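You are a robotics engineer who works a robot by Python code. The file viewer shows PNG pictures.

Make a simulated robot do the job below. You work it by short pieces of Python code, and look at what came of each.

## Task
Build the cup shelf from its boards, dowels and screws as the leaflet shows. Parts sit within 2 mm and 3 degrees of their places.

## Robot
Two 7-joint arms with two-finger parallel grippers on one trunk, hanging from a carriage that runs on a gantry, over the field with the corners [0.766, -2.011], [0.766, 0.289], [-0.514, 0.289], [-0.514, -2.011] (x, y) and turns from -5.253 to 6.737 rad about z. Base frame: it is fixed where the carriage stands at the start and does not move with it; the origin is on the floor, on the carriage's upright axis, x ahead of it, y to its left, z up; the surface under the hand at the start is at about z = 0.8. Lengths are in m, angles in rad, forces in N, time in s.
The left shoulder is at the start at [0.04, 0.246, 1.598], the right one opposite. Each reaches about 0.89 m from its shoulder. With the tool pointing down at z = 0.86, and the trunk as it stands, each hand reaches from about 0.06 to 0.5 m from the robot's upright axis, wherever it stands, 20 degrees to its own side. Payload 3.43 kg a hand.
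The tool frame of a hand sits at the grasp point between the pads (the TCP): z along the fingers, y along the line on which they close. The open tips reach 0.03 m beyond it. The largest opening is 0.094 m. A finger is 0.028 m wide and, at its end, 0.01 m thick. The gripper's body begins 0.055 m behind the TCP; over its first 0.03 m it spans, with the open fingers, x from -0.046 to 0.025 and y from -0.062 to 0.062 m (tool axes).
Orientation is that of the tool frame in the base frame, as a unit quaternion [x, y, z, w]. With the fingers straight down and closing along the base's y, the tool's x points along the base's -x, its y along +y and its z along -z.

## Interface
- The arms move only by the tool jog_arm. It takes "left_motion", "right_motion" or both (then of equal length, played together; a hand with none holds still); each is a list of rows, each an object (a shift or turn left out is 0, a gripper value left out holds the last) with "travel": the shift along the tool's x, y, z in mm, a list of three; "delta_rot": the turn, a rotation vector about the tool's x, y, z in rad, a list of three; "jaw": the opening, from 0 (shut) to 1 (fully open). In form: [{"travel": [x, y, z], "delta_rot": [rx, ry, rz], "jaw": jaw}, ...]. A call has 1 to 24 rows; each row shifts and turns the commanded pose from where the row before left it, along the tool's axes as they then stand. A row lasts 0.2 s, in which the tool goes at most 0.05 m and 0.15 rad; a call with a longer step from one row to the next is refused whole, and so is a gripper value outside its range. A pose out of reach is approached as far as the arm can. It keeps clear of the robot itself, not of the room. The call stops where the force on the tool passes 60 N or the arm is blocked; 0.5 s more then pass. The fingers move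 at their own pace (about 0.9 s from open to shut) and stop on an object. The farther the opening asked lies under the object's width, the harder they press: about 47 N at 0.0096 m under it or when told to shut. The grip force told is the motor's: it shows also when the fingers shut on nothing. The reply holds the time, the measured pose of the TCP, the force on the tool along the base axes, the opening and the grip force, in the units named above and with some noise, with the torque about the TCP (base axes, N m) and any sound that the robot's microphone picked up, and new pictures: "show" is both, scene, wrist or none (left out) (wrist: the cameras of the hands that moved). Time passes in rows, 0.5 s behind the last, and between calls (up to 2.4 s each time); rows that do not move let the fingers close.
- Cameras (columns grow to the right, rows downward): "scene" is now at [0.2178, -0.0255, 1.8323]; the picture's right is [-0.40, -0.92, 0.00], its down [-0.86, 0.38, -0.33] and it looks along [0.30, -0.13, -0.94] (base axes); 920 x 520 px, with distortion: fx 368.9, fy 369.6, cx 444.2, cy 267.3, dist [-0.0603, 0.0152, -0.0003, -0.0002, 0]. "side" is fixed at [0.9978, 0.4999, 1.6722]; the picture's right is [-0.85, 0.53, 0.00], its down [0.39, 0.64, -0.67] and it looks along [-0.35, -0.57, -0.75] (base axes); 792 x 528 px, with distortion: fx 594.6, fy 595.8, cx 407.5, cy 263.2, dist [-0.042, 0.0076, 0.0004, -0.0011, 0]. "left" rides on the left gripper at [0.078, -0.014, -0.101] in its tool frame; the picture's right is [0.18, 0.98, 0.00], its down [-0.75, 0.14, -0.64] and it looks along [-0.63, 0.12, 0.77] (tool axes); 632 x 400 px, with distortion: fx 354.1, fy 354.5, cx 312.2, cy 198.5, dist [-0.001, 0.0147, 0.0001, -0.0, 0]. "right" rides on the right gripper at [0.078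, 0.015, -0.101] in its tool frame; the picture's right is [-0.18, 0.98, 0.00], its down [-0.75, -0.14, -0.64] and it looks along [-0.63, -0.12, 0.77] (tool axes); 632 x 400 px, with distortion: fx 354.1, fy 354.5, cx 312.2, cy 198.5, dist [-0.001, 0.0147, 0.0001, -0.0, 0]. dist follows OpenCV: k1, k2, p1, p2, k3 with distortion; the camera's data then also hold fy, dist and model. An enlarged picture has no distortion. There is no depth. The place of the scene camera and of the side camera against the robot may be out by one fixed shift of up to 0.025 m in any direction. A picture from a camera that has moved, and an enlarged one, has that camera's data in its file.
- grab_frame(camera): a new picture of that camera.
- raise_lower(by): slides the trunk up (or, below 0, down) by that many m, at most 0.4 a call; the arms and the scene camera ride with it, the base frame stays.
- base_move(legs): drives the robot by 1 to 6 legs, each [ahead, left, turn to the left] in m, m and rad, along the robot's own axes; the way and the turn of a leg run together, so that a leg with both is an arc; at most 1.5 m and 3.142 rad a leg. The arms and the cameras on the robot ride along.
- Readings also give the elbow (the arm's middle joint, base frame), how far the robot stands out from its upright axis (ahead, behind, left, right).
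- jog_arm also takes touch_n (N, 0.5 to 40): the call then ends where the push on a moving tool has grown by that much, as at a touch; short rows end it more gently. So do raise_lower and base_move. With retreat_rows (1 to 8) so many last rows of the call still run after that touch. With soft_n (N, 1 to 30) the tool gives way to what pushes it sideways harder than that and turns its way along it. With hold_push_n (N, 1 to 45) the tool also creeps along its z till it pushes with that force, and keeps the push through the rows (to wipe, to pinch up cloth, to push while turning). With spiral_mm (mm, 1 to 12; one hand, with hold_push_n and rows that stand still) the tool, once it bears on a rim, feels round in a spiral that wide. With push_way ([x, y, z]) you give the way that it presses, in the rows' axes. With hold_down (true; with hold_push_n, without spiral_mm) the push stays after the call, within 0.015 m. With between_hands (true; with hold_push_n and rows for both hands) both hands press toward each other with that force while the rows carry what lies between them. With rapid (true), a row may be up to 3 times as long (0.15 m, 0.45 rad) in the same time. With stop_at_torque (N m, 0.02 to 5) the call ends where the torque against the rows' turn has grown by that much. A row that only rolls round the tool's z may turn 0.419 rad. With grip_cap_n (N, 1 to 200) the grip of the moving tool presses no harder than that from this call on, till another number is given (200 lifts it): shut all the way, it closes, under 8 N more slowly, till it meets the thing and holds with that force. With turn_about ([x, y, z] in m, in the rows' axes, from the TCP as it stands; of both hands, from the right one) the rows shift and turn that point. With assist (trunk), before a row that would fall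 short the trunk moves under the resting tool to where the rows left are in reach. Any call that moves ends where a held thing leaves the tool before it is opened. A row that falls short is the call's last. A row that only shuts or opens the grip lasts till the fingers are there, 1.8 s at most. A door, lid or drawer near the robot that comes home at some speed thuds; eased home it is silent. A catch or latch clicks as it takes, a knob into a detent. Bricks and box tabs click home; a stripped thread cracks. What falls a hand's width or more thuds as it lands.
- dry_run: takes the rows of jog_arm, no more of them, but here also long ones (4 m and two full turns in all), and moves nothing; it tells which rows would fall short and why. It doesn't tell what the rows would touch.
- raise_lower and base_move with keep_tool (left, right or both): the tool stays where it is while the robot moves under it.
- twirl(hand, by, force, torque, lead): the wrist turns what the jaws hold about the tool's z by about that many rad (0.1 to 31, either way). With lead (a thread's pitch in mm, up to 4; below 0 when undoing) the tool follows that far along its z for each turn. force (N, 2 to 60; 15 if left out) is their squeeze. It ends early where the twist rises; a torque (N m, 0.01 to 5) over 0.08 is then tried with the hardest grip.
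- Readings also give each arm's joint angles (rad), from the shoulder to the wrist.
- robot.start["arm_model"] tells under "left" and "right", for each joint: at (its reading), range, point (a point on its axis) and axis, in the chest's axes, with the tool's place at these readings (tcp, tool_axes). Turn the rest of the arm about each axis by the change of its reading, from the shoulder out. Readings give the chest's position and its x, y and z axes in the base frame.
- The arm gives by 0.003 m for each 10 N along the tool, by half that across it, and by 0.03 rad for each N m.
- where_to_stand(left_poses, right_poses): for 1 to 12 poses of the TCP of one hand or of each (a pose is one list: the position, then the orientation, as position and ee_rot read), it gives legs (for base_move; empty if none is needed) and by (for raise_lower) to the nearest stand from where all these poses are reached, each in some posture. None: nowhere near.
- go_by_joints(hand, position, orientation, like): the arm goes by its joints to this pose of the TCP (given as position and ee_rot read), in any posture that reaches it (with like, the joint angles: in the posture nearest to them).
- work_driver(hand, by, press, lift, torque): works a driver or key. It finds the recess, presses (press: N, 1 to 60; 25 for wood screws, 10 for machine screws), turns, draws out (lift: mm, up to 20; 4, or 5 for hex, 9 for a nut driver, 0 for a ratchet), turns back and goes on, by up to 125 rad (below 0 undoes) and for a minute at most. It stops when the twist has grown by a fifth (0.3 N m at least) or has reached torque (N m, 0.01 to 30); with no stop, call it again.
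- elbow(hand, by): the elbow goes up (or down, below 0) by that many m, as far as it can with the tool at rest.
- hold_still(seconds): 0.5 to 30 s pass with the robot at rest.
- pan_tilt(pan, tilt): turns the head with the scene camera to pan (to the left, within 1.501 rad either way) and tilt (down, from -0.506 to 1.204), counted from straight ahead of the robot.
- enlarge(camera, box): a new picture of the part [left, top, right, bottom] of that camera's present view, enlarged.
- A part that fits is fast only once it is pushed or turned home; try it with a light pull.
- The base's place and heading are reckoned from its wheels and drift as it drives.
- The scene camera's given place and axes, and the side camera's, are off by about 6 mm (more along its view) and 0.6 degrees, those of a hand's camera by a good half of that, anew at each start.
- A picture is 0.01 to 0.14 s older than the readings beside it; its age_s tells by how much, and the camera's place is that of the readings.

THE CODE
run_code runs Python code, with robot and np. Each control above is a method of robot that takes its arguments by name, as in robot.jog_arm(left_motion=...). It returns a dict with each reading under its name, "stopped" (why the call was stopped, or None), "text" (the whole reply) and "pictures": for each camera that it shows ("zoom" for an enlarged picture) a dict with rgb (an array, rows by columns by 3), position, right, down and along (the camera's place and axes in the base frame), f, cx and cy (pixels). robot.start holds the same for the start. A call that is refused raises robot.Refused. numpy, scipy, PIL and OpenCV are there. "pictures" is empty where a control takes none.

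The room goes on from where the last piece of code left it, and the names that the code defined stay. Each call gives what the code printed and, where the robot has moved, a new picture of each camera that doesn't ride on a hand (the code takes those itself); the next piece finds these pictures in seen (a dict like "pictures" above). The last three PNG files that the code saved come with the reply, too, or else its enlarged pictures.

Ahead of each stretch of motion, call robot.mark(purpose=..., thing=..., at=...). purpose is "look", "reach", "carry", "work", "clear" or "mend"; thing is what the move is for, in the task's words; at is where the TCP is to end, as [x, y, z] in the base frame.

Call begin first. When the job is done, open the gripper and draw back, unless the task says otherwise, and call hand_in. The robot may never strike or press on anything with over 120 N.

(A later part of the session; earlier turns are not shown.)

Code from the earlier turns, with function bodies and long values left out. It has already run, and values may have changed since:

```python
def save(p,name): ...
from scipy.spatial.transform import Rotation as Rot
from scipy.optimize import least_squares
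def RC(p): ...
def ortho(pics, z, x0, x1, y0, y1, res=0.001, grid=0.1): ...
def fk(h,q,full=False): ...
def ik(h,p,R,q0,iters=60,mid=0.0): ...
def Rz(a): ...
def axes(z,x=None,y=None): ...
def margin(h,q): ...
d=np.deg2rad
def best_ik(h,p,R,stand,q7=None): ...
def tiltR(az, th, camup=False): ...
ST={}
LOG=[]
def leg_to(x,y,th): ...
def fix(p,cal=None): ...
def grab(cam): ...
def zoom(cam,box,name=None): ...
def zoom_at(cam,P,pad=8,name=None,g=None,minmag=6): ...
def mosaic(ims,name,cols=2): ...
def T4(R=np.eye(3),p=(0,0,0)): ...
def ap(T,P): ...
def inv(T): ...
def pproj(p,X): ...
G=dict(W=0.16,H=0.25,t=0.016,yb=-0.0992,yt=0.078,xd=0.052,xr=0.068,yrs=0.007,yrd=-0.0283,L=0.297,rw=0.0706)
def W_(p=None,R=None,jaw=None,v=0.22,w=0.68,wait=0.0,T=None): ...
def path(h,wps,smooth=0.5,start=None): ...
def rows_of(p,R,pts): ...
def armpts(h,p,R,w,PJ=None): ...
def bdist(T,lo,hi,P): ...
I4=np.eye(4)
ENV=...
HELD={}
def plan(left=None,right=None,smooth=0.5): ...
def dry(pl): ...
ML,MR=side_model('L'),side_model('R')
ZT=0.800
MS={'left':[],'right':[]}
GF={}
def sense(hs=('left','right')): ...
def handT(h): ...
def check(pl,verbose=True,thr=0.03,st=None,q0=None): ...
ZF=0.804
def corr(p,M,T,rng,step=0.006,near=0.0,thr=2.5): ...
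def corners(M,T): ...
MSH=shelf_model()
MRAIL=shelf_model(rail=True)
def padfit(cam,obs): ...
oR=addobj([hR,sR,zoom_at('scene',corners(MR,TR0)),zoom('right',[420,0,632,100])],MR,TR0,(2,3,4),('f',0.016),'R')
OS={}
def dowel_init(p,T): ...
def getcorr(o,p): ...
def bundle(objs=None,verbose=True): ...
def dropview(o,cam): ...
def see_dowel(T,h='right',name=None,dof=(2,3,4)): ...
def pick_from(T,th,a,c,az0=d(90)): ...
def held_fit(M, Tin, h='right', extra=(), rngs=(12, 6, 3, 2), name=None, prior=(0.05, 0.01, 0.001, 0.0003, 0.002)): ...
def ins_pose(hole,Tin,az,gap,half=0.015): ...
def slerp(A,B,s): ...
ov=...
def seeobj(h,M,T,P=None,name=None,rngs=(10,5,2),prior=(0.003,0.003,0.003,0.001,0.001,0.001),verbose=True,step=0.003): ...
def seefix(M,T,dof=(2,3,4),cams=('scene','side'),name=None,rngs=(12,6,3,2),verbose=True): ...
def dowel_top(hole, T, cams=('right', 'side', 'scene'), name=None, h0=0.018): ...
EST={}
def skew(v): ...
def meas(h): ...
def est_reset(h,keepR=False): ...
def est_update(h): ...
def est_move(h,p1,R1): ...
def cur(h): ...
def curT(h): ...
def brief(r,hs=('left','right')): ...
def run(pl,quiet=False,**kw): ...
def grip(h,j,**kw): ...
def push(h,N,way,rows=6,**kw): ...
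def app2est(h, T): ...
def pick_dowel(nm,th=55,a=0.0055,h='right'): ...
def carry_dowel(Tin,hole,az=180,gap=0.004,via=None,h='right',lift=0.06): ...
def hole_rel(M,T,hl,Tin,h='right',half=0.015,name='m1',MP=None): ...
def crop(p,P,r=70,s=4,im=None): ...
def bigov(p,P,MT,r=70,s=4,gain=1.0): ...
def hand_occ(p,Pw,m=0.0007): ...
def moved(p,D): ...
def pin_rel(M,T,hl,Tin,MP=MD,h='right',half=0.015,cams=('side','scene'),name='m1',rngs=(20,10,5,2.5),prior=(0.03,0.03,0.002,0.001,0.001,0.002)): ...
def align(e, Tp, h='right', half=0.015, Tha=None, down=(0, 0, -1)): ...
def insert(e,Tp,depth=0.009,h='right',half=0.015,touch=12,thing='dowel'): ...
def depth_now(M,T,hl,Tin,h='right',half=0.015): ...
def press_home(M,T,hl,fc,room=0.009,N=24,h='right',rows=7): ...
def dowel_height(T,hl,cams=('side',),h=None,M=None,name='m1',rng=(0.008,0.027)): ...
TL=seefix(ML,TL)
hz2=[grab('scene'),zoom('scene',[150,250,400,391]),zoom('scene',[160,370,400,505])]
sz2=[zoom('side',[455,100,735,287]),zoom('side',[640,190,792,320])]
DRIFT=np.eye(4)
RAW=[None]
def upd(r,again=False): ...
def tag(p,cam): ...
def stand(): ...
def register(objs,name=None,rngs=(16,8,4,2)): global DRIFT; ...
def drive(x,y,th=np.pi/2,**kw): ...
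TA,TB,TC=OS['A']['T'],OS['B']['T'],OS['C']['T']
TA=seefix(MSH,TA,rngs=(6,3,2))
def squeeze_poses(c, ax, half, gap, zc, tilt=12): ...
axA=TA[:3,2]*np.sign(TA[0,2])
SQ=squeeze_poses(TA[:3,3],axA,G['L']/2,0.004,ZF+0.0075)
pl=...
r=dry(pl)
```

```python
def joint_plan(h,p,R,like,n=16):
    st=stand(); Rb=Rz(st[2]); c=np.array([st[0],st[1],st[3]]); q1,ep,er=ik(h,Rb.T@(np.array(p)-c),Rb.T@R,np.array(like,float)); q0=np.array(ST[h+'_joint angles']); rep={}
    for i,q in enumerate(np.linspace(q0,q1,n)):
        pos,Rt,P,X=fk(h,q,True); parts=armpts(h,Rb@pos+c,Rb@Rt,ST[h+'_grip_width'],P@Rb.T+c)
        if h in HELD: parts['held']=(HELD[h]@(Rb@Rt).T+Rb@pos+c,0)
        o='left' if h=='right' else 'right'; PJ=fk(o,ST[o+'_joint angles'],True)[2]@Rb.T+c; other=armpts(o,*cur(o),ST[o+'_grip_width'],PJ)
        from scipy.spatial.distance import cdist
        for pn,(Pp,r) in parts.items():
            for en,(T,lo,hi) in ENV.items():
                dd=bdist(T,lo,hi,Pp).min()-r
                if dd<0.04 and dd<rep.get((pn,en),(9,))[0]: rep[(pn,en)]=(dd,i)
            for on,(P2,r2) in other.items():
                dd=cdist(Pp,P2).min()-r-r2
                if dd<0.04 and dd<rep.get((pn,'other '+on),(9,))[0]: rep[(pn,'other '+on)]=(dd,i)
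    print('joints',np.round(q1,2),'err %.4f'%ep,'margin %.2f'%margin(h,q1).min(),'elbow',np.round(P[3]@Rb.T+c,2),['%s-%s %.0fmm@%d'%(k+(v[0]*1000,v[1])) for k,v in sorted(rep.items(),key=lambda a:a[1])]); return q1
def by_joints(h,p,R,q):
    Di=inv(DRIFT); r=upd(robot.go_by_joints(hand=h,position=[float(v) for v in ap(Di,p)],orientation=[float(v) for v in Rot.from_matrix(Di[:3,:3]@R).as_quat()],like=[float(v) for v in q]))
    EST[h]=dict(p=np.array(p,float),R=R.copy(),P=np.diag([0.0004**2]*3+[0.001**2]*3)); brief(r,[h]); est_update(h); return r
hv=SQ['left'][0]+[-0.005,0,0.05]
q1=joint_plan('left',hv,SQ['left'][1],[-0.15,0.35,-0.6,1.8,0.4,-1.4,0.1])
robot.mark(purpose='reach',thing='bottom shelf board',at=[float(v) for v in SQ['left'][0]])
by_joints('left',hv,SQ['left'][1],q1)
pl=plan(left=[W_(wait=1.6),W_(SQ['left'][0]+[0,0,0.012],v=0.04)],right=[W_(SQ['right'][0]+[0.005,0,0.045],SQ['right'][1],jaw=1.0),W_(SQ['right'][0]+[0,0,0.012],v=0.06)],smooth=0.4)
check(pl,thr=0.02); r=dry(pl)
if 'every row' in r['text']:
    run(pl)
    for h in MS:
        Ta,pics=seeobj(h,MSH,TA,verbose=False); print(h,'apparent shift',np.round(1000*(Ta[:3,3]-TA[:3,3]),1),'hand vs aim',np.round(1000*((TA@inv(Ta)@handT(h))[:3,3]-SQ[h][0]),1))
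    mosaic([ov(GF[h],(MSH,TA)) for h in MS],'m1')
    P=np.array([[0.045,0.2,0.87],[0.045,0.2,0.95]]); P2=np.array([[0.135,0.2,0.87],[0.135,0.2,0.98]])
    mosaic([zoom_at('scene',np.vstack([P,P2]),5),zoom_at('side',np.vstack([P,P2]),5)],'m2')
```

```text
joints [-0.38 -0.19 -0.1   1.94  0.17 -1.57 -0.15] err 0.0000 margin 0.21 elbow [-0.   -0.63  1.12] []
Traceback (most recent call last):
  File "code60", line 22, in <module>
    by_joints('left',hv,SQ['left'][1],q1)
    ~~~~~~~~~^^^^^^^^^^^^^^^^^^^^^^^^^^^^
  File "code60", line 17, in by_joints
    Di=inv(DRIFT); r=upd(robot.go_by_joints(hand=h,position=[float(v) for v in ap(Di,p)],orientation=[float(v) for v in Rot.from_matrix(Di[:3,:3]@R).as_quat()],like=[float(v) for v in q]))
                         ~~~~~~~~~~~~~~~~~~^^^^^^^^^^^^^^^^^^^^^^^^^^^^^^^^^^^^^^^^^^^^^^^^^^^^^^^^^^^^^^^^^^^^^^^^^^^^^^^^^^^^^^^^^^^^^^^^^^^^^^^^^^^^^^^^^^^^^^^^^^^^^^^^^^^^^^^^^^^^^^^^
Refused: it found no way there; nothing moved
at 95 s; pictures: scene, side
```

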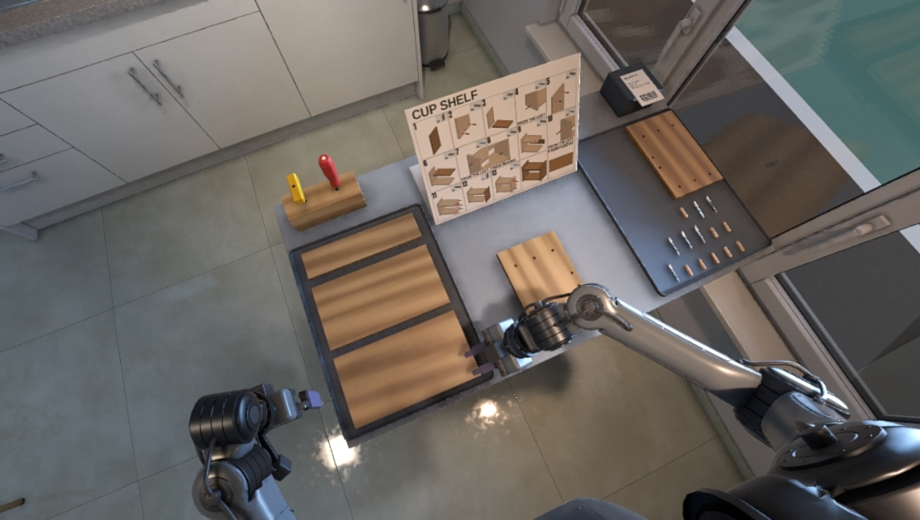

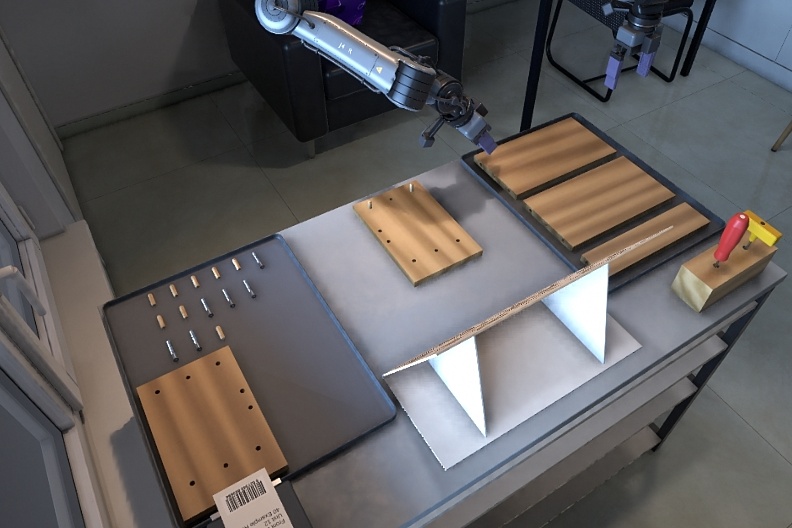

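```python
def swivel(h,p,R,q0=None,st=None,step=0.06,show=True):
    st=st or stand(); Rb=Rz(st[2]); c=np.array([st[0],st[1],st[3]]); pl_,Rl=Rb.T@(np.array(p)-c),Rb.T@R
    q,ep,er=ik(h,pl_,Rl,ST[h+'_joint angles'] if q0 is None else q0)
    if ep>1e-3 or er>0.01: q=best_ik(h,p,R,st)[1]; q,ep,er=ik(h,pl_,Rl,q)
    if ep>1e-3 or er>0.01: return []
    out=[q]
    for sg in (1,-1):
        qq=q.copy(); prev=None; L=[]
        for k in range(60):
            pos,Rt,P,X=fk(h,qq,True); J=np.r_[np.cross(X,pos-P).T,X.T]; n=np.linalg.svd(J)[2][-1]
            n=n*(sg*np.sign(n[1]+1e-9) if prev is None else np.sign(n@prev)); prev=n
            q2,ep,er=ik(h,pl_,Rl,qq+step*n,iters=6)
            if ep>1e-3 or er>0.01 or margin(h,q2).min()<0.04: break
            qq=q2; L.append(qq)
        out=out+L if sg==1 else L[::-1]+out
    if show:
        for qq in out[::max(1,len(out)//8)]: print('   ',np.round(qq,2),'m %.2f'%margin(h,qq).min(),'elbow',np.round(fk(h,qq,True)[2][3]@Rb.T+c,2))
    return out
o=swivel('left',hv,SQ['left'][1]); print(); o2=swivel('right',*SQ['right']); print()
Rge=axes((np.cos(d(3.5)),0,-np.sin(d(3.5))),x=(0,1,0)); o3=swivel('left',[-0.06,-0.27,0.827],Rge); print()
o3=swivel('left',[-0.06,-0.27,0.827],Rge@Rz(np.pi)); print()
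o3=swivel('left',[-0.14,-0.27,0.83],Rge@Rz(np.pi))
```

```text
[-0.21 -0.36  0.35  1.82 -1.42 -1.64  0.99] m 0.04 elbow [ 0.04 -0.57  1.12]
    [-0.28 -0.32  0.25  1.87 -1.1  -1.6   0.76] m 0.09 elbow [ 0.03 -0.59  1.12]
    [-0.33 -0.28  0.16  1.91 -0.77 -1.58  0.52] m 0.12 elbow [ 0.02 -0.61  1.12]
    [-0.37 -0.25  0.07  1.93 -0.44 -1.57  0.28] m 0.15 elbow [ 0.01 -0.62  1.12]
    [-0.39 -0.22 -0.02  1.94 -0.11 -1.57  0.05] m 0.19 elbow [ 0.01 -0.63  1.12]
    [-0.38 -0.18 -0.11  1.94  0.22 -1.57 -0.19] m 0.22 elbow [-0.   -0.63  1.12]
    [-0.35 -0.15 -0.2   1.92  0.55 -1.57 -0.43] m 0.25 elbow [-0.01 -0.62  1.12]
    [-0.31 -0.12 -0.27  1.9   0.88 -1.59 -0.67] m 0.28 elbow [-0.02 -0.61  1.11]
    [-0.25 -0.09 -0.34  1.85  1.21 -1.61 -0.91] m 0.26 elbow [-0.03 -0.59  1.11]

    [-0.3  -0.36 -0.17  1.7   0.88 -1.34 -0.8 ] m 0.05 elbow [ 0.3  -0.6   1.13]
    [-0.35 -0.22 -0.2   1.75  0.37 -1.4  -0.24] m 0.18 elbow [ 0.35 -0.62  1.12]
    [-0.35 -0.13 -0.16  1.76 -0.18 -1.4   0.29] m 0.27 elbow [ 0.37 -0.62  1.11]
    [-0.28 -0.04 -0.14  1.72 -0.72 -1.37  0.84] m 0.36 elbow [ 0.41 -0.6   1.11]
    [-0.14  0.15 -0.3   1.66 -1.11 -1.23  1.42] m 0.36 elbow [ 0.47 -0.55  1.1 ]
    [ 0.11  0.43 -0.72  1.66 -1.13 -0.96  1.87] m 0.33 elbow [ 0.55 -0.48  1.13]
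    [ 0.46  0.59 -1.24  1.68 -0.99 -0.72  2.19] m 0.48 elbow [ 0.59 -0.39  1.18]
    [ 0.86  0.58 -1.79  1.71 -0.79 -0.54  2.46] m 0.54 elbow [ 0.59 -0.31  1.24]
    [ 1.21  0.4  -2.31  1.74 -0.52 -0.39  2.75] m 0.25 elbow [ 0.54 -0.24  1.31]

    [ 0.51  0.31 -1.76  0.1  -0.81  1.79 -1.91] m 0.07 elbow [-0.14 -0.38  1.15]
    [ 0.51  0.44 -1.64  0.34 -0.78  1.63 -1.87] m 0.31 elbow [-0.18 -0.38  1.16]
    [ 0.48  0.54 -1.57  0.53 -0.6   1.52 -1.69] m 0.49 elbow [-0.21 -0.39  1.17]
    [ 0.45  0.6  -1.56  0.64 -0.35  1.47 -1.47] m 0.54 elbow [-0.23 -0.4   1.17]
    [ 0.43  0.62 -1.59  0.68 -0.09  1.45 -1.24] m 0.55 elbow [-0.24 -0.41  1.17]
    [ 0.41  0.62 -1.62  0.67  0.19  1.46 -1.01] m 0.55 elbow [-0.24 -0.42  1.17]
    [ 0.38  0.58 -1.64  0.6   0.45  1.48 -0.78] m 0.52 elbow [-0.23 -0.42  1.16]
    [ 0.34  0.51 -1.61  0.47  0.68  1.55 -0.57] m 0.43 elbow [-0.21 -0.43  1.15]
    [ 0.32  0.4  -1.5   0.26  0.81  1.69 -0.43] m 0.22 elbow [-0.17 -0.43  1.13]

    [ 0.47  0.16  1.25  0.17  0.82 -1.98 -1.92] m 0.03 elbow [-0.15 -0.38  1.15]
    [ 0.47  0.18  1.27  0.13  0.82 -1.95 -1.92] m 0.06 elbow [-0.16 -0.37  1.15]
    [ 0.48  0.21  1.29  0.09  0.81 -1.92 -1.91] m 0.06 elbow [-0.17 -0.37  1.15]

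    [ 0.41  0.29  1.55  0.17 -0.   -1.98 -1.17] m 0.03 elbow [-0.2  -0.41  1.15]
at 95 s; pictures: none, as the robot has not moved
```

```python
def score(h,p,R,st):
    sc,q=best_ik(h,p,R,st)
    if sc<0: 
        q,ep,er=ik(h,Rz(st[2]).T@(np.array(p)-[st[0],st[1],st[3]]),Rz(st[2]).T@R,[0.45,0.6,-1.5,0.7,-0.3,1.4,-1.4])
        if ep>1e-3 or er>0.01: return sc,q
    o=swivel(h,p,R,q,st,step=0.15,show=False)
    if not o: return -0.01,q
    s=[min(margin(h,a).min(),a[1]+0.2) for a in o]; i=int(np.argmax(s)); return s[i],o[i]
sh=np.array([-0.115,0,0.01])
ps_=[('left',*SQ['left']),('right',*SQ['right']),('left',SQ['left'][0]+sh,SQ['left'][1]),('right',SQ['right'][0]+sh,SQ['right'][1]),('left',[-0.145,-0.27,0.832],Rge),('left',[-0.06,-0.27,0.827],Rge),('left',[0.0,-0.3,1.12],tiltR(0,0))]
for st in ([0.18,-0.573,1.38],[0.18,-0.65,1.36],[0.22,-0.573,1.36],[0.22,-0.573,1.30],[0.22,-0.65,1.32],[0.2,-0.68,1.30]):
    s4=[st[0],st[1],np.pi/2,st[2]]; r=[score(h,p,R,s4) for h,p,R in ps_]; print(st,np.round([a[0] for a in r],2)); print('     ',np.round(r[0][1],2),np.round(r[4][1],2))
def P7(p,R): Di=inv(DRIFT); return [float(v) for v in np.r_[ap(Di,p),Rot.from_matrix(Di[:3,:3]@R).as_quat()]]
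print(robot.where_to_stand(left_poses=[P7(p,R) for h,p,R in ps_[:-1] if h=='left'],right_poses=[P7(p,R) for h,p,R in ps_ if h=='right']))
```

```text
[0.18, -0.573, 1.38] [ 0.51  0.15  0.55  0.13  0.51  0.74 -0.23]
      [ 0.86  0.76 -1.64  1.91 -0.95 -0.54  2.47] [ 0.47  0.9  -1.62  0.92  0.03  1.49 -1.1 ]
[0.18, -0.65, 1.36] [0.5  0.16 0.63 0.03 0.44 0.67 0.18]
      [ 1.09  0.68 -1.76  1.76 -0.95 -0.33  2.51] [ 0.6   0.8  -1.62  0.75  0.03  1.57 -0.98]
[0.22, -0.573, 1.36] [ 0.52  0.22  0.51  0.12  0.44  0.68 -0.33]
      [ 0.93  0.89 -1.68  1.99 -0.94 -0.48  2.45] [ 0.5   0.96 -1.62  0.91 -0.01  1.57 -1.12]
[0.22, -0.573, 1.3] [ 0.36  0.23  0.37  0.2   0.55  0.79 -0.38]
      [ 1.06  0.93 -1.67  2.15 -1.08 -0.43  2.62] [ 0.57  1.16 -1.64  1.22 -0.01  1.46 -1.07]
[0.22, -0.65, 1.32] [0.46 0.2  0.58 0.04 0.42 0.65 0.15]
      [ 1.25  0.8  -1.86  1.89 -0.95 -0.26  2.54] [ 0.65  0.93 -1.63  0.87 -0.01  1.59 -0.98]
[0.2, -0.68, 1.3] [0.42 0.31 0.54 0.08 0.47 0.71 0.26]
      [ 1.29  0.73 -1.82  1.83 -1.01 -0.2   2.58] [ 0.71  0.93 -1.63  0.92 -0.    1.53 -0.91]
{'stopped': None, 'text': 'legs: [[0.075, 0.075, 0.0]]\nby: -0.1', 'legs': [[0.075, 0.075, 0.0]], 'by': -0.1, 'pictures': {}}
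at 95 s; pictures: scene, side
```

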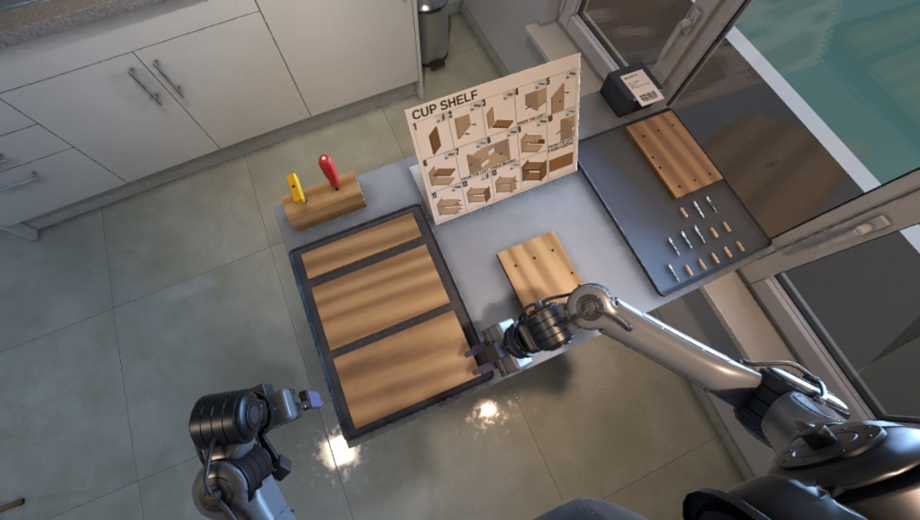

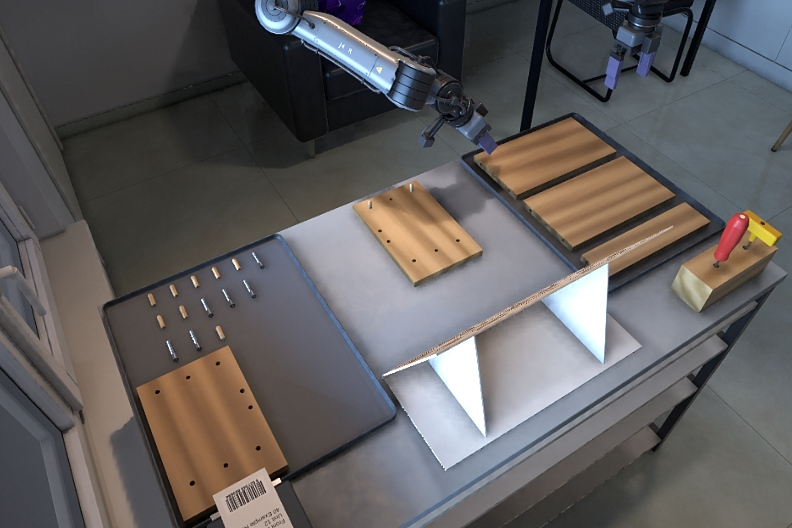

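```python
def trunk(by,**kw):
    r=upd(robot.raise_lower(by=float(by),**kw))
    for h in MS: est_reset(h)
    brief(r); return r
SQ={h:(p,R@Rz(np.pi)) for h,(p,R) in SQ.items()}
s4=stand(); s4[3]-=0.07; hv=SQ['left'][0]+[-0.005,0,0.06]
o=swivel('left',hv,SQ['left'][1],[0.8,0.75,-1.6,1.9,-0.95,-0.55,-0.7],s4)
robot.mark(purpose='reach',thing='bottom shelf board',at=[float(v) for v in SQ['left'][0]])
trunk(-0.07,keep_tool='both')
q1=joint_plan('left',hv,SQ['left'][1],[0.75,0.85,-1.5,2.0,-1.05,-0.55,-0.7])
```

```text
[ 0.59  0.76 -1.11  2.07 -1.41 -0.61 -0.55] m 0.05 elbow [-0.28 -0.37  1.16]
    [ 0.72  0.8  -1.27  2.08 -1.32 -0.57 -0.53] m 0.15 elbow [-0.29 -0.35  1.18]
    [ 0.85  0.81 -1.44  2.09 -1.22 -0.53 -0.5 ] m 0.24 elbow [-0.29 -0.34  1.2 ]
    [ 0.99  0.81 -1.61  2.1  -1.13 -0.49 -0.46] m 0.33 elbow [-0.29 -0.32  1.23]
    [ 1.12  0.8  -1.78  2.11 -1.04 -0.46 -0.43] m 0.40 elbow [-0.29 -0.3   1.25]
    [ 1.26  0.77 -1.94  2.12 -0.94 -0.42 -0.39] m 0.39 elbow [-0.28 -0.28  1.28]
    [ 1.38  0.72 -2.1   2.13 -0.84 -0.39 -0.35] m 0.39 elbow [-0.27 -0.27  1.3 ]
    [ 1.5   0.66 -2.26  2.13 -0.73 -0.36 -0.3 ] m 0.31 elbow [-0.26 -0.25  1.33]
    [ 1.61  0.57 -2.4   2.14 -0.61 -0.33 -0.25] m 0.16 elbow [-0.23 -0.24  1.36]
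left p [-0.0635 -0.274   0.9685] F [0.4, -0.1, -0.2] T [0.0, 0.0, -0.01] w 0.0938 gf 0 q [-0.36 -0.19  0.19  2.16 -0.49 -1.8   0.24] | off mm [0. 0. 0.] mrad [0. 0. 0.]
right p [ 0.3119 -0.3221  0.8879] F [-0.4, 1.0, -0.8] T [0.05, -0.02, -0.01] w 0.0281 gf 0 q [-0.2   0.67 -0.47  1.87 -1.   -0.41  0.07] | off mm [0. 0. 0.] mrad [0. 0. 0.]
   ['time: 95.7', 'left hand out of reach, approached as far as the arm can: row 1'] chest z 1.4396
joints [ 0.75  0.78 -1.5   1.91 -1.02 -0.57 -0.72] err 0.0000 margin 0.45 elbow [-0.28 -0.35  1.25] []
at 96 s; pictures: scene, side
```

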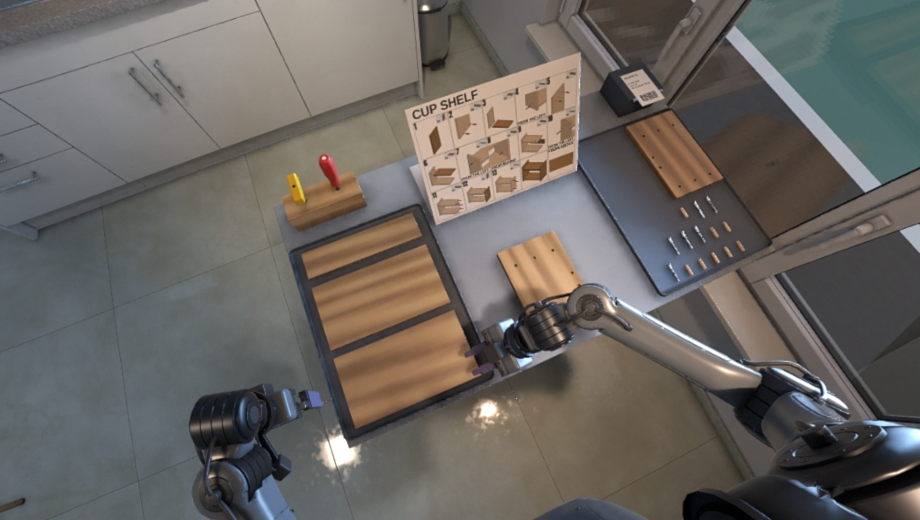

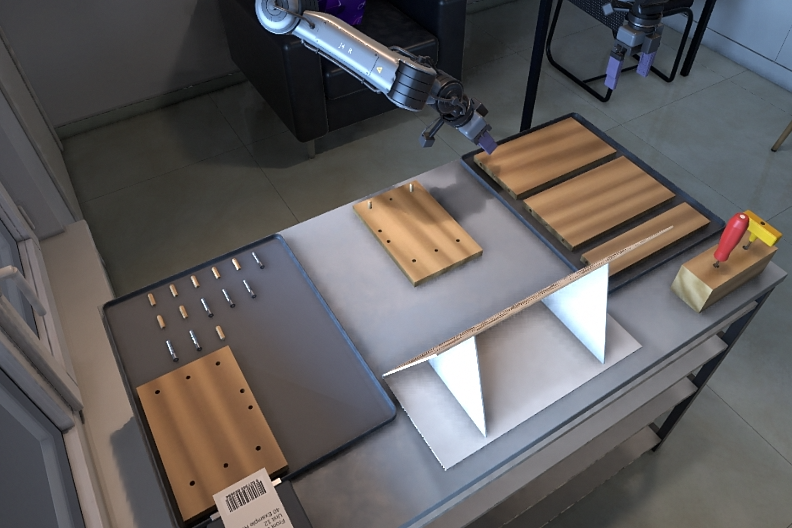

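```python
hv=SQ['left'][0]+[-0.002,0,0.10]
q1=joint_plan('left',hv,SQ['left'][1],[0.85,0.81,-1.44,2.09,-1.22,-0.53,-0.5])
pl=plan(right=[W_(SQ['right'][0]+[0.002,0,0.10],SQ['right'][1],jaw=1.0)],smooth=0.4); check(pl); r=dry(pl)
by_joints('left',hv,SQ['left'][1],q1)
if 'every row' in r['text']:
    run(pl); trunk(-0.07)
    for h in MS:
        Ta,pics=seeobj(h,MSH,TA,verbose=False); print(h,'apparent shift',np.round(1000*(Ta[:3,3]-TA[:3,3]),1),'hand vs aim',np.round(1000*((TA@inv(Ta)@handT(h))[:3,3]-SQ[h][0]),1))
    mosaic([ov(GF[h],(MSH,TA)) for h in MS],'m1')
    P=np.array([[0.045,0.2,0.87],[0.045,0.2,0.95]]); P2=np.array([[0.135,0.2,0.87],[0.135,0.2,0.98]])
    tz=[zoom_at('scene',np.vstack([P,P2]),5),zoom_at('side',np.vstack([P,P2]),5)]; mosaic(tz,'m2')
```

```text
joints [ 0.8   0.79 -1.46  2.02 -1.14 -0.56 -0.59] err 0.0000 margin 0.32 elbow [-0.29 -0.34  1.26] []
right 14 rows, margin 0.02 (j5@13), short 0.000, q [ 0.48  0.59 -1.04  1.95 -1.44 -0.76 -0.59] elbow [ 0.59 -0.38  1.18]
  near: []
dry: every row is in reach
left p [ 0.0424 -0.2671  0.95  ] F [-0.2, -0.1, -0.1] T [-0.03, 0.0, -0.03] w 0.0938 gf 0 q [ 0.78  0.79 -1.43  2.01 -1.15 -0.57 -0.6 ] | off mm [-0.8  0.8 -0.6] mrad [ 1. -1.  2.]
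   ['time: 99.2'] chest z 1.4402
right p [ 0.2737 -0.2707  0.9492] F [-0.3, -0.4, -0.3] T [-0.02, 0.01, -0.03] w 0.0934 gf 0 q [ 0.71  0.66 -1.34  1.97 -1.25 -0.64 -0.52] | off mm [ 0.9 -0.1 -1.4] mrad [-1.  0. -2.]
   ['time: 102.5'] chest z 1.4398
left p [ 0.0425 -0.2665  0.8807] F [0.0, 0.4, 0.5] T [-0.01, 0.0, -0.01] w 0.0938 gf 0 q [ 0.79  0.79 -1.45  2.01 -1.14 -0.56 -0.6 ] | off mm [0. 0. 0.] mrad [0. 0. 0.]
right p [ 0.273  -0.2691  0.8807] F [0.3, 0.8, 0.0] T [-0.03, 0.01, 0.0] w 0.0934 gf 0 q [ 0.72  0.66 -1.35  1.97 -1.25 -0.64 -0.52] | off mm [0. 0. 0.] mrad [0. 0. 0.]
   ['time: 103.9'] chest z 1.3712
left apparent shift [-2.1  0.5 -0.7] hand vs aim [-1.4  1.7 30.4]
right apparent shift [0.4 0.1 0.1] hand vs aim [ 2.1  1.4 30.5]
at 104 s; pictures: scene, side, m1.png, m2.png
```

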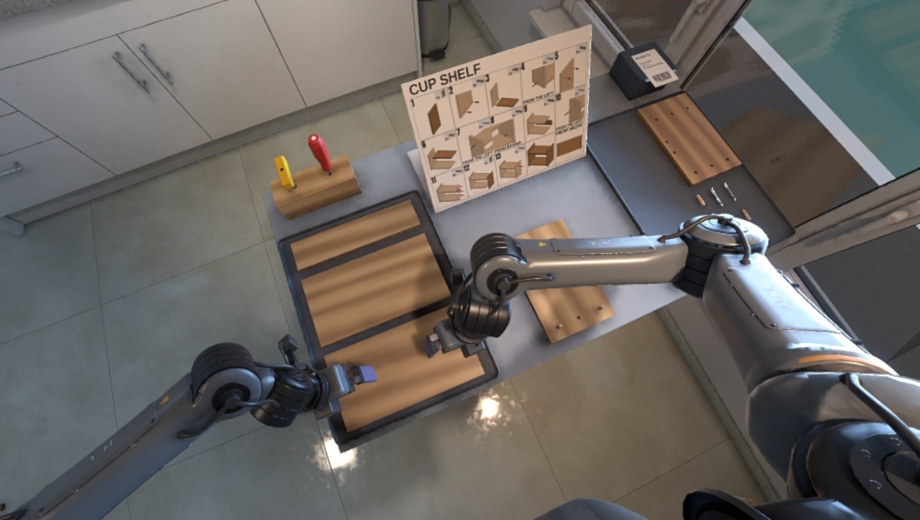

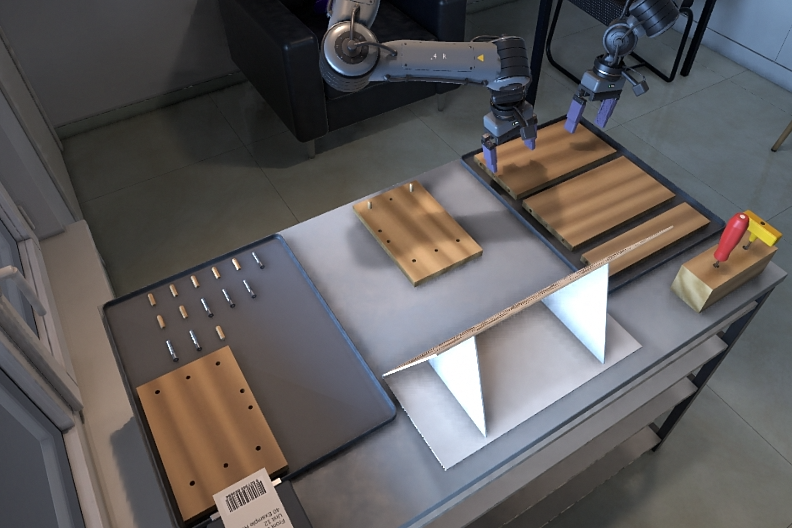

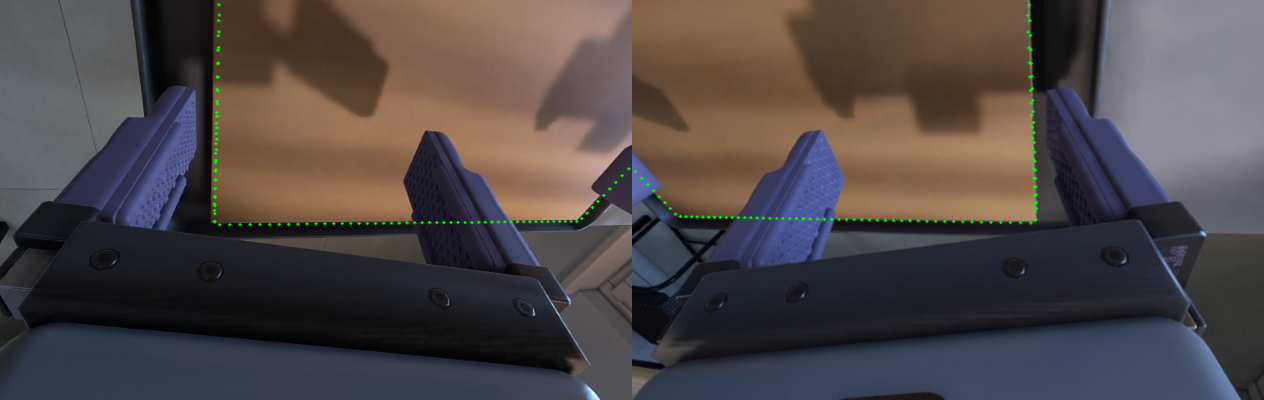

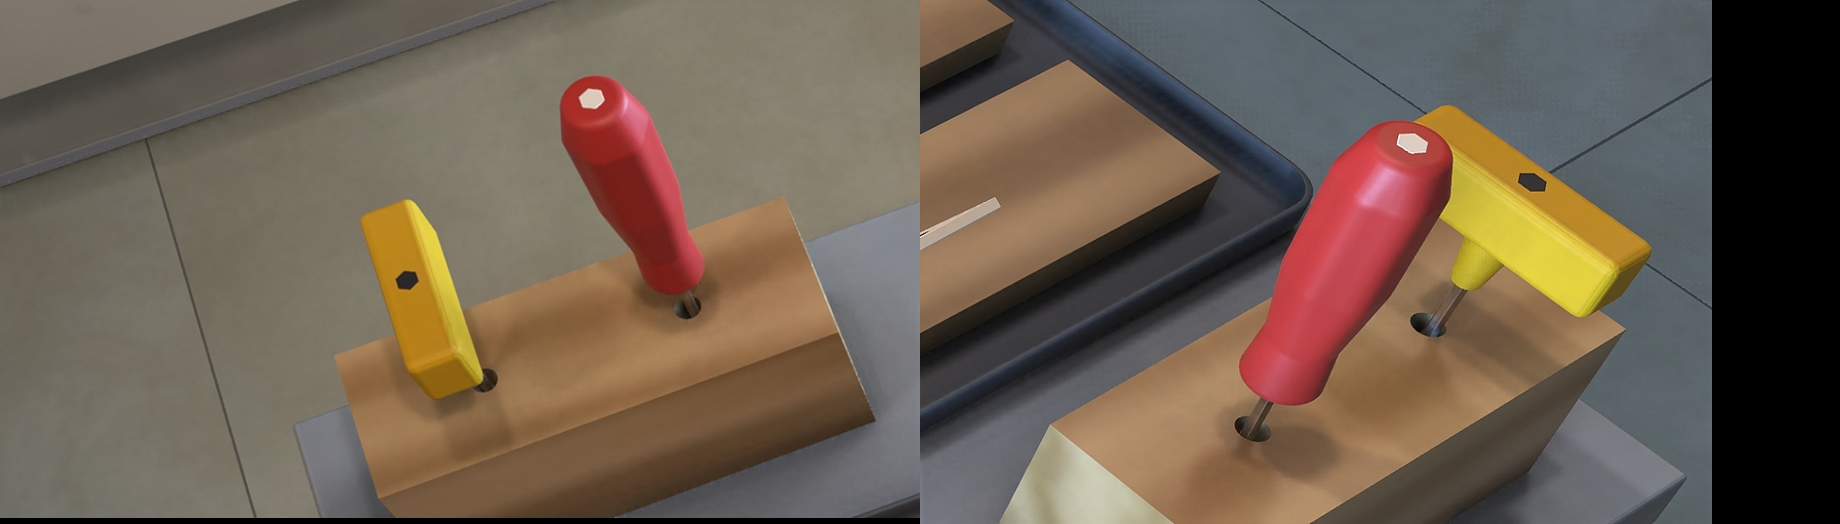

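```python
pl=plan(left=[W_(SQ['left'][0]+[-0.0015,0,0],SQ['left'][1],v=0.03)],right=[W_(SQ['right'][0],SQ['right'][1],v=0.03)],smooth=0.2); check(pl,thr=0.01)
r=run(pl,touch_n=5)
if not r['stopped']:
    robot.mark(purpose='carry',thing='bottom shelf board',at=[float(v) for v in SQ['left'][0]+[-0.115,0,0.02]])
    r=upd(robot.jog_arm(left_motion=[{'travel':[0,0,0]}]*6,right_motion=[{'travel':[0,0,0]}]*6,hold_push_n=18,between_hands=True)); brief(r); print(r['text'])
    mosaic([GF['left'],GF['right'],zoom_at('side',corners(MSH,TA))],'m1')
```

```text
left 6 rows, margin 0.33 (j5@0), short 0.000, q [ 0.73  0.77 -1.44  1.93 -1.07 -0.59 -0.7 ] elbow [-0.28 -0.35  1.18]
right 6 rows, margin 0.23 (j5@0), short 0.000, q [ 0.66  0.64 -1.35  1.89 -1.16 -0.67 -0.63] elbow [ 0.6  -0.35  1.15]
  near: ['right fing-shA 4mm@5', 'left fing-shA 5mm@5', 'left fing-trayL 5mm@5', 'right fing-trayL 5mm@5', 'left fing-rimL1 7mm@4', 'left fing-table 9mm@5', 'right fing-table 9mm@5']
left p [ 0.0436 -0.2684  0.8508] F [0.2, 0.3, -0.2] T [0.0, -0.03, 0.01] w 0.0938 gf 0 q [ 0.75  0.77 -1.47  1.93 -1.06 -0.58 -0.7 ] | off mm [-0.2 -0.5  0.1] mrad [ 1. -0. -7.]
right p [ 0.2704 -0.2716  0.851 ] F [-0.4, 0.0, 0.7] T [0.0, -0.02, 0.0] w 0.0934 gf 0 q [ 0.67  0.65 -1.38  1.89 -1.15 -0.66 -0.63] | off mm [-0.4 -1.   0.4] mrad [-2.  0.  6.]
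   ['time: 105.7'] chest z 1.3712
left p [ 0.0494 -0.2684  0.8499] F [-17.4, 0.4, 1.4] T [0.05, 0.72, 0.01] w 0.0939 gf 1 q [ 0.76  0.72 -1.48  1.92 -1.11 -0.61 -0.64] | off mm [ 5.7 -0.3 -0.8] mrad [-2. 36.  4.]
right p [ 0.2646 -0.2714  0.8485] F [18.0, -0.7, -0.1] T [-0.02, -0.67, -0.08] w 0.0940 gf 2 q [ 0.69  0.61 -1.38  1.87 -1.2  -0.69 -0.58] | off mm [-6.  -0.3 -2.4] mrad [ -0. -34.  -0.]
   ['time: 107.1'] chest z 1.3712
time: 107.1
left_position: [0.0496, -0.2685, 0.8492]
left_ee_rot: [0.708, 0.701, 0.061, 0.063]
left_wrist_force: [-17.4, 0.4, 1.4]
left_mean force: [-13.14, -0.18, 1.08]
left_wrist_torque: [0.05, 0.72, 0.01]
left_grip_width: 0.0939
left_grip_force: 0.8
left_joint angles: [0.761, 0.724, -1.477, 1.915, -1.114, -0.611, -0.637]
left_elbow: [-0.2697, -0.3402, 1.1745]
right_position: [0.2645, -0.2714, 0.8478]
right_ee_rot: [0.708, 0.701, -0.062, -0.062]
right_wrist_force: [18.0, -0.7, -0.1]
right_mean force: [12.92, -0.38, 0.84]
right_wrist_torque: [-0.02, -0.67, -0.08]
right_grip_width: 0.094
right_grip_force: 2.4
right_joint angles: [0.686, 0.606, -1.384, 1.869, -1.203, -0.688, -0.576]
right_elbow: [0.5926, -0.3428, 1.1459]
left joints allow a turn about the tool's z of: [2.793, -3.84]
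right joints allow a turn about the tool's z of: [3.665, -2.967]
trunk travel left (down, up): [-0.522, 0.259]
robot x, y, heading: [0.1779, -0.5728, 1.569]
stands out: [0.411, 0.094, 0.516, 0.484]
chest position: [0.1776, -0.5735, 1.3712]
chest axes: [[0.0011, 1.0, 0.0], [-1.0, 0.0011, 0.0], [0.0, 0.0, 1.0]]
head pan, tilt: [-0.414, 1.237]
at 107 s; pictures: scene, side, m1.png
```

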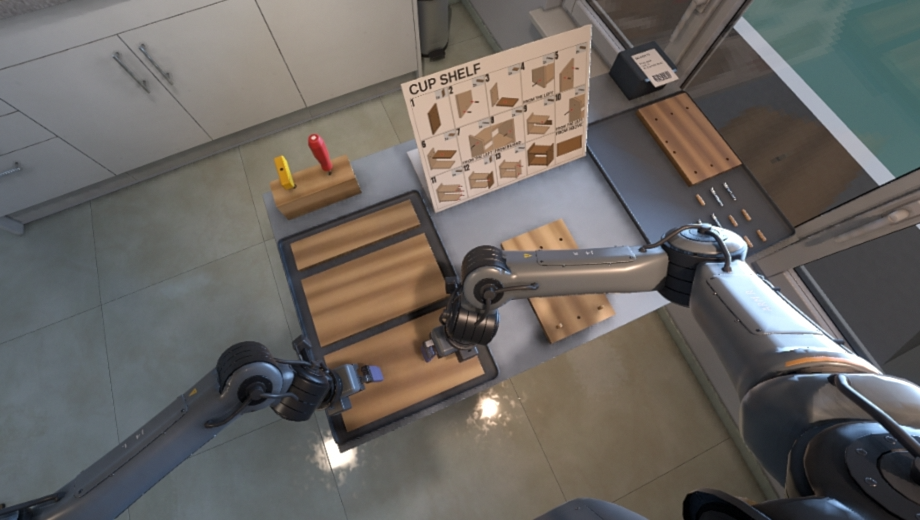

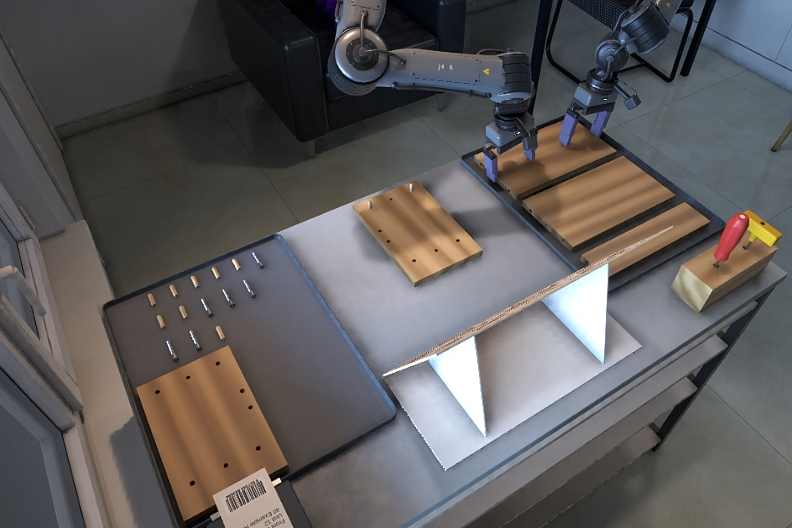

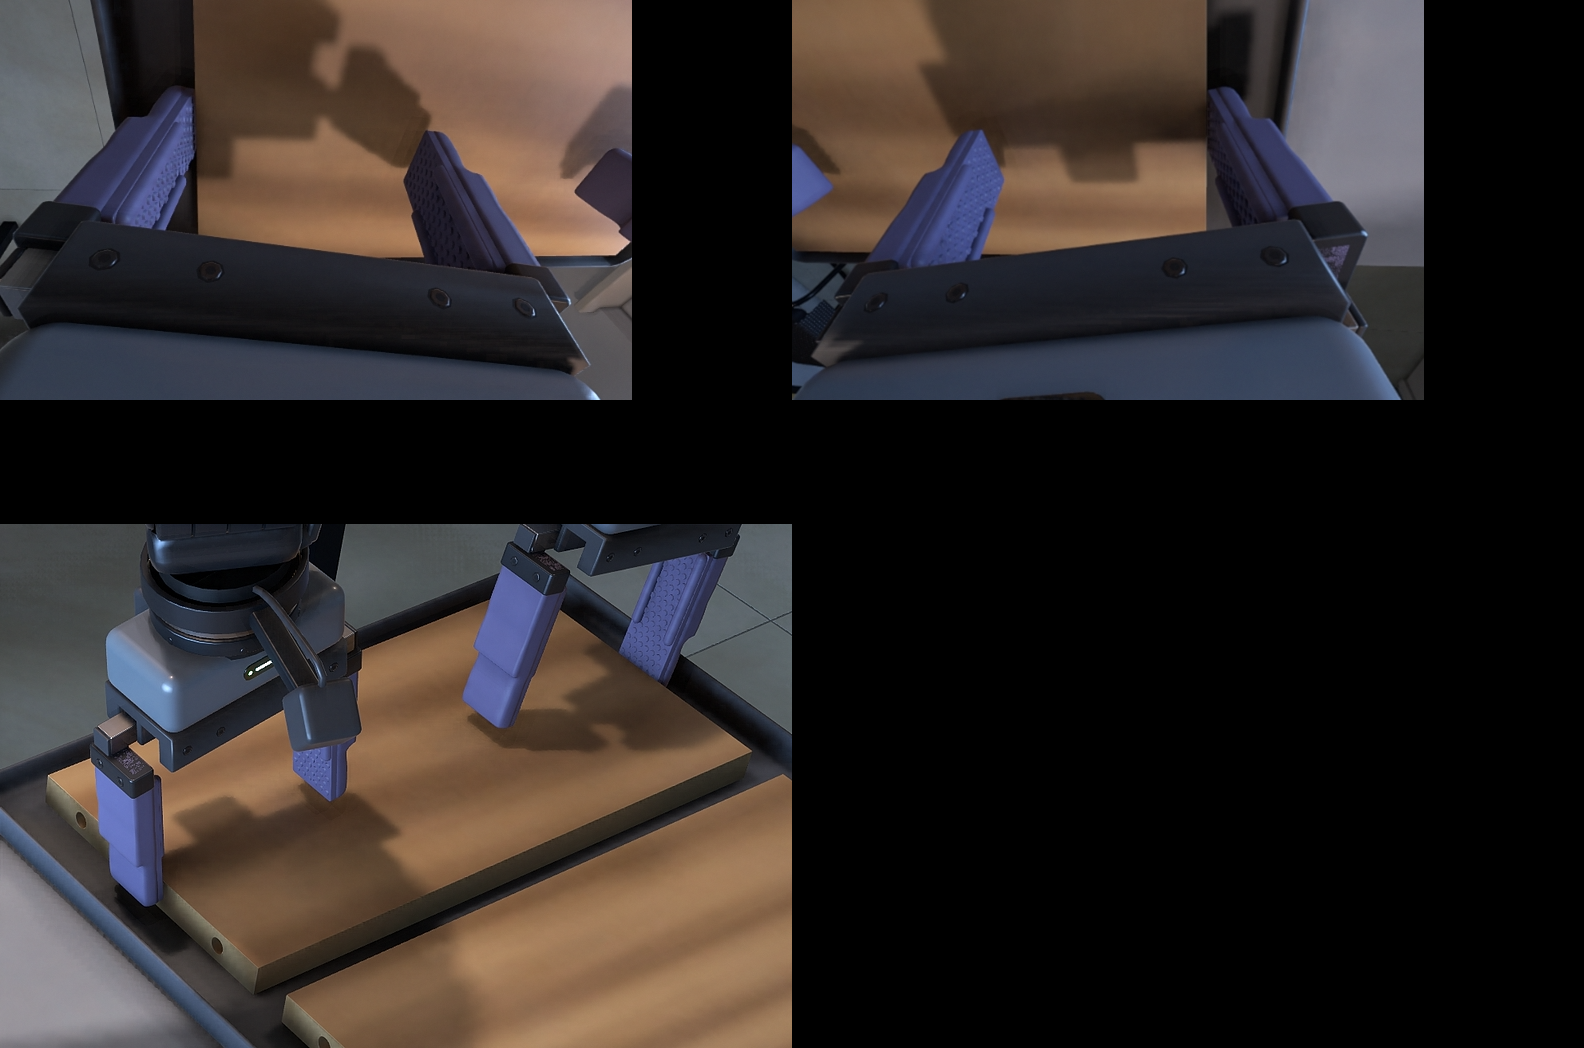

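```python
def rigid(wps_obj,T0,smooth=0.3):
    # both hands follow a rigid body's path; wps_obj are waypoints of the body frame T0
    pts=path('left',wps_obj,smooth,start=(T0[:3,3],T0[:3,:3])); pl={}
    for h in MS:
        X=inv(T0)@curT(h); pl[h]=[((T4(R,p)@X)[:3,3],(T4(R,p)@X)[:3,:3],None) for p,R,j in pts]
    return pl
def run_sq(pl,N=18):
    r=upd(robot.jog_arm(**{h+'_motion':rows_of(*cur(h),pl[h]) for h in pl},hold_push_n=N,between_hands=True))
    for h in pl: est_move(h,*pl[h][-1][:2])
    brief(r); return r
TAc=TA.copy()
r=run_sq(rigid([W_(TAc[:3,3]+[0,0,0.022],v=0.04)],TAc)); TAc[2,3]+=0.022
Tm=seefix(MSH,TAc,dof=range(6),name='m1',rngs=(20,10,5,2))
```

```text
left p [ 0.0491 -0.2685  0.8708] F [-19.0, 0.0, -2.0] T [0.02, 0.58, 0.03] w 0.0939 gf 0 q [ 0.79  0.74 -1.46  1.97 -1.18 -0.6  -0.57] | off mm [ 5.5 -0.4 -1.9] mrad [-2. 33.  3.]
right p [ 0.2652 -0.2726  0.869 ] F [18.5, 0.6, -3.6] T [0.0, -0.58, -0.06] w 0.0941 gf 2 q [ 0.71  0.61 -1.37  1.92 -1.27 -0.67 -0.5 ] | off mm [-5.4 -1.5 -3.8] mrad [ -3. -32.  -1.]
   ['time: 108.6'] chest z 1.3712
   scene 128 pts, median |e| 0.11 px
   side 153 pts, median |e| 0.16 px
  pose [ 0.1575 -0.2701  0.8323] euler zyx deg [89.3   0.17 90.2 ]
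at 109 s; pictures: scene, side, m1.png
```

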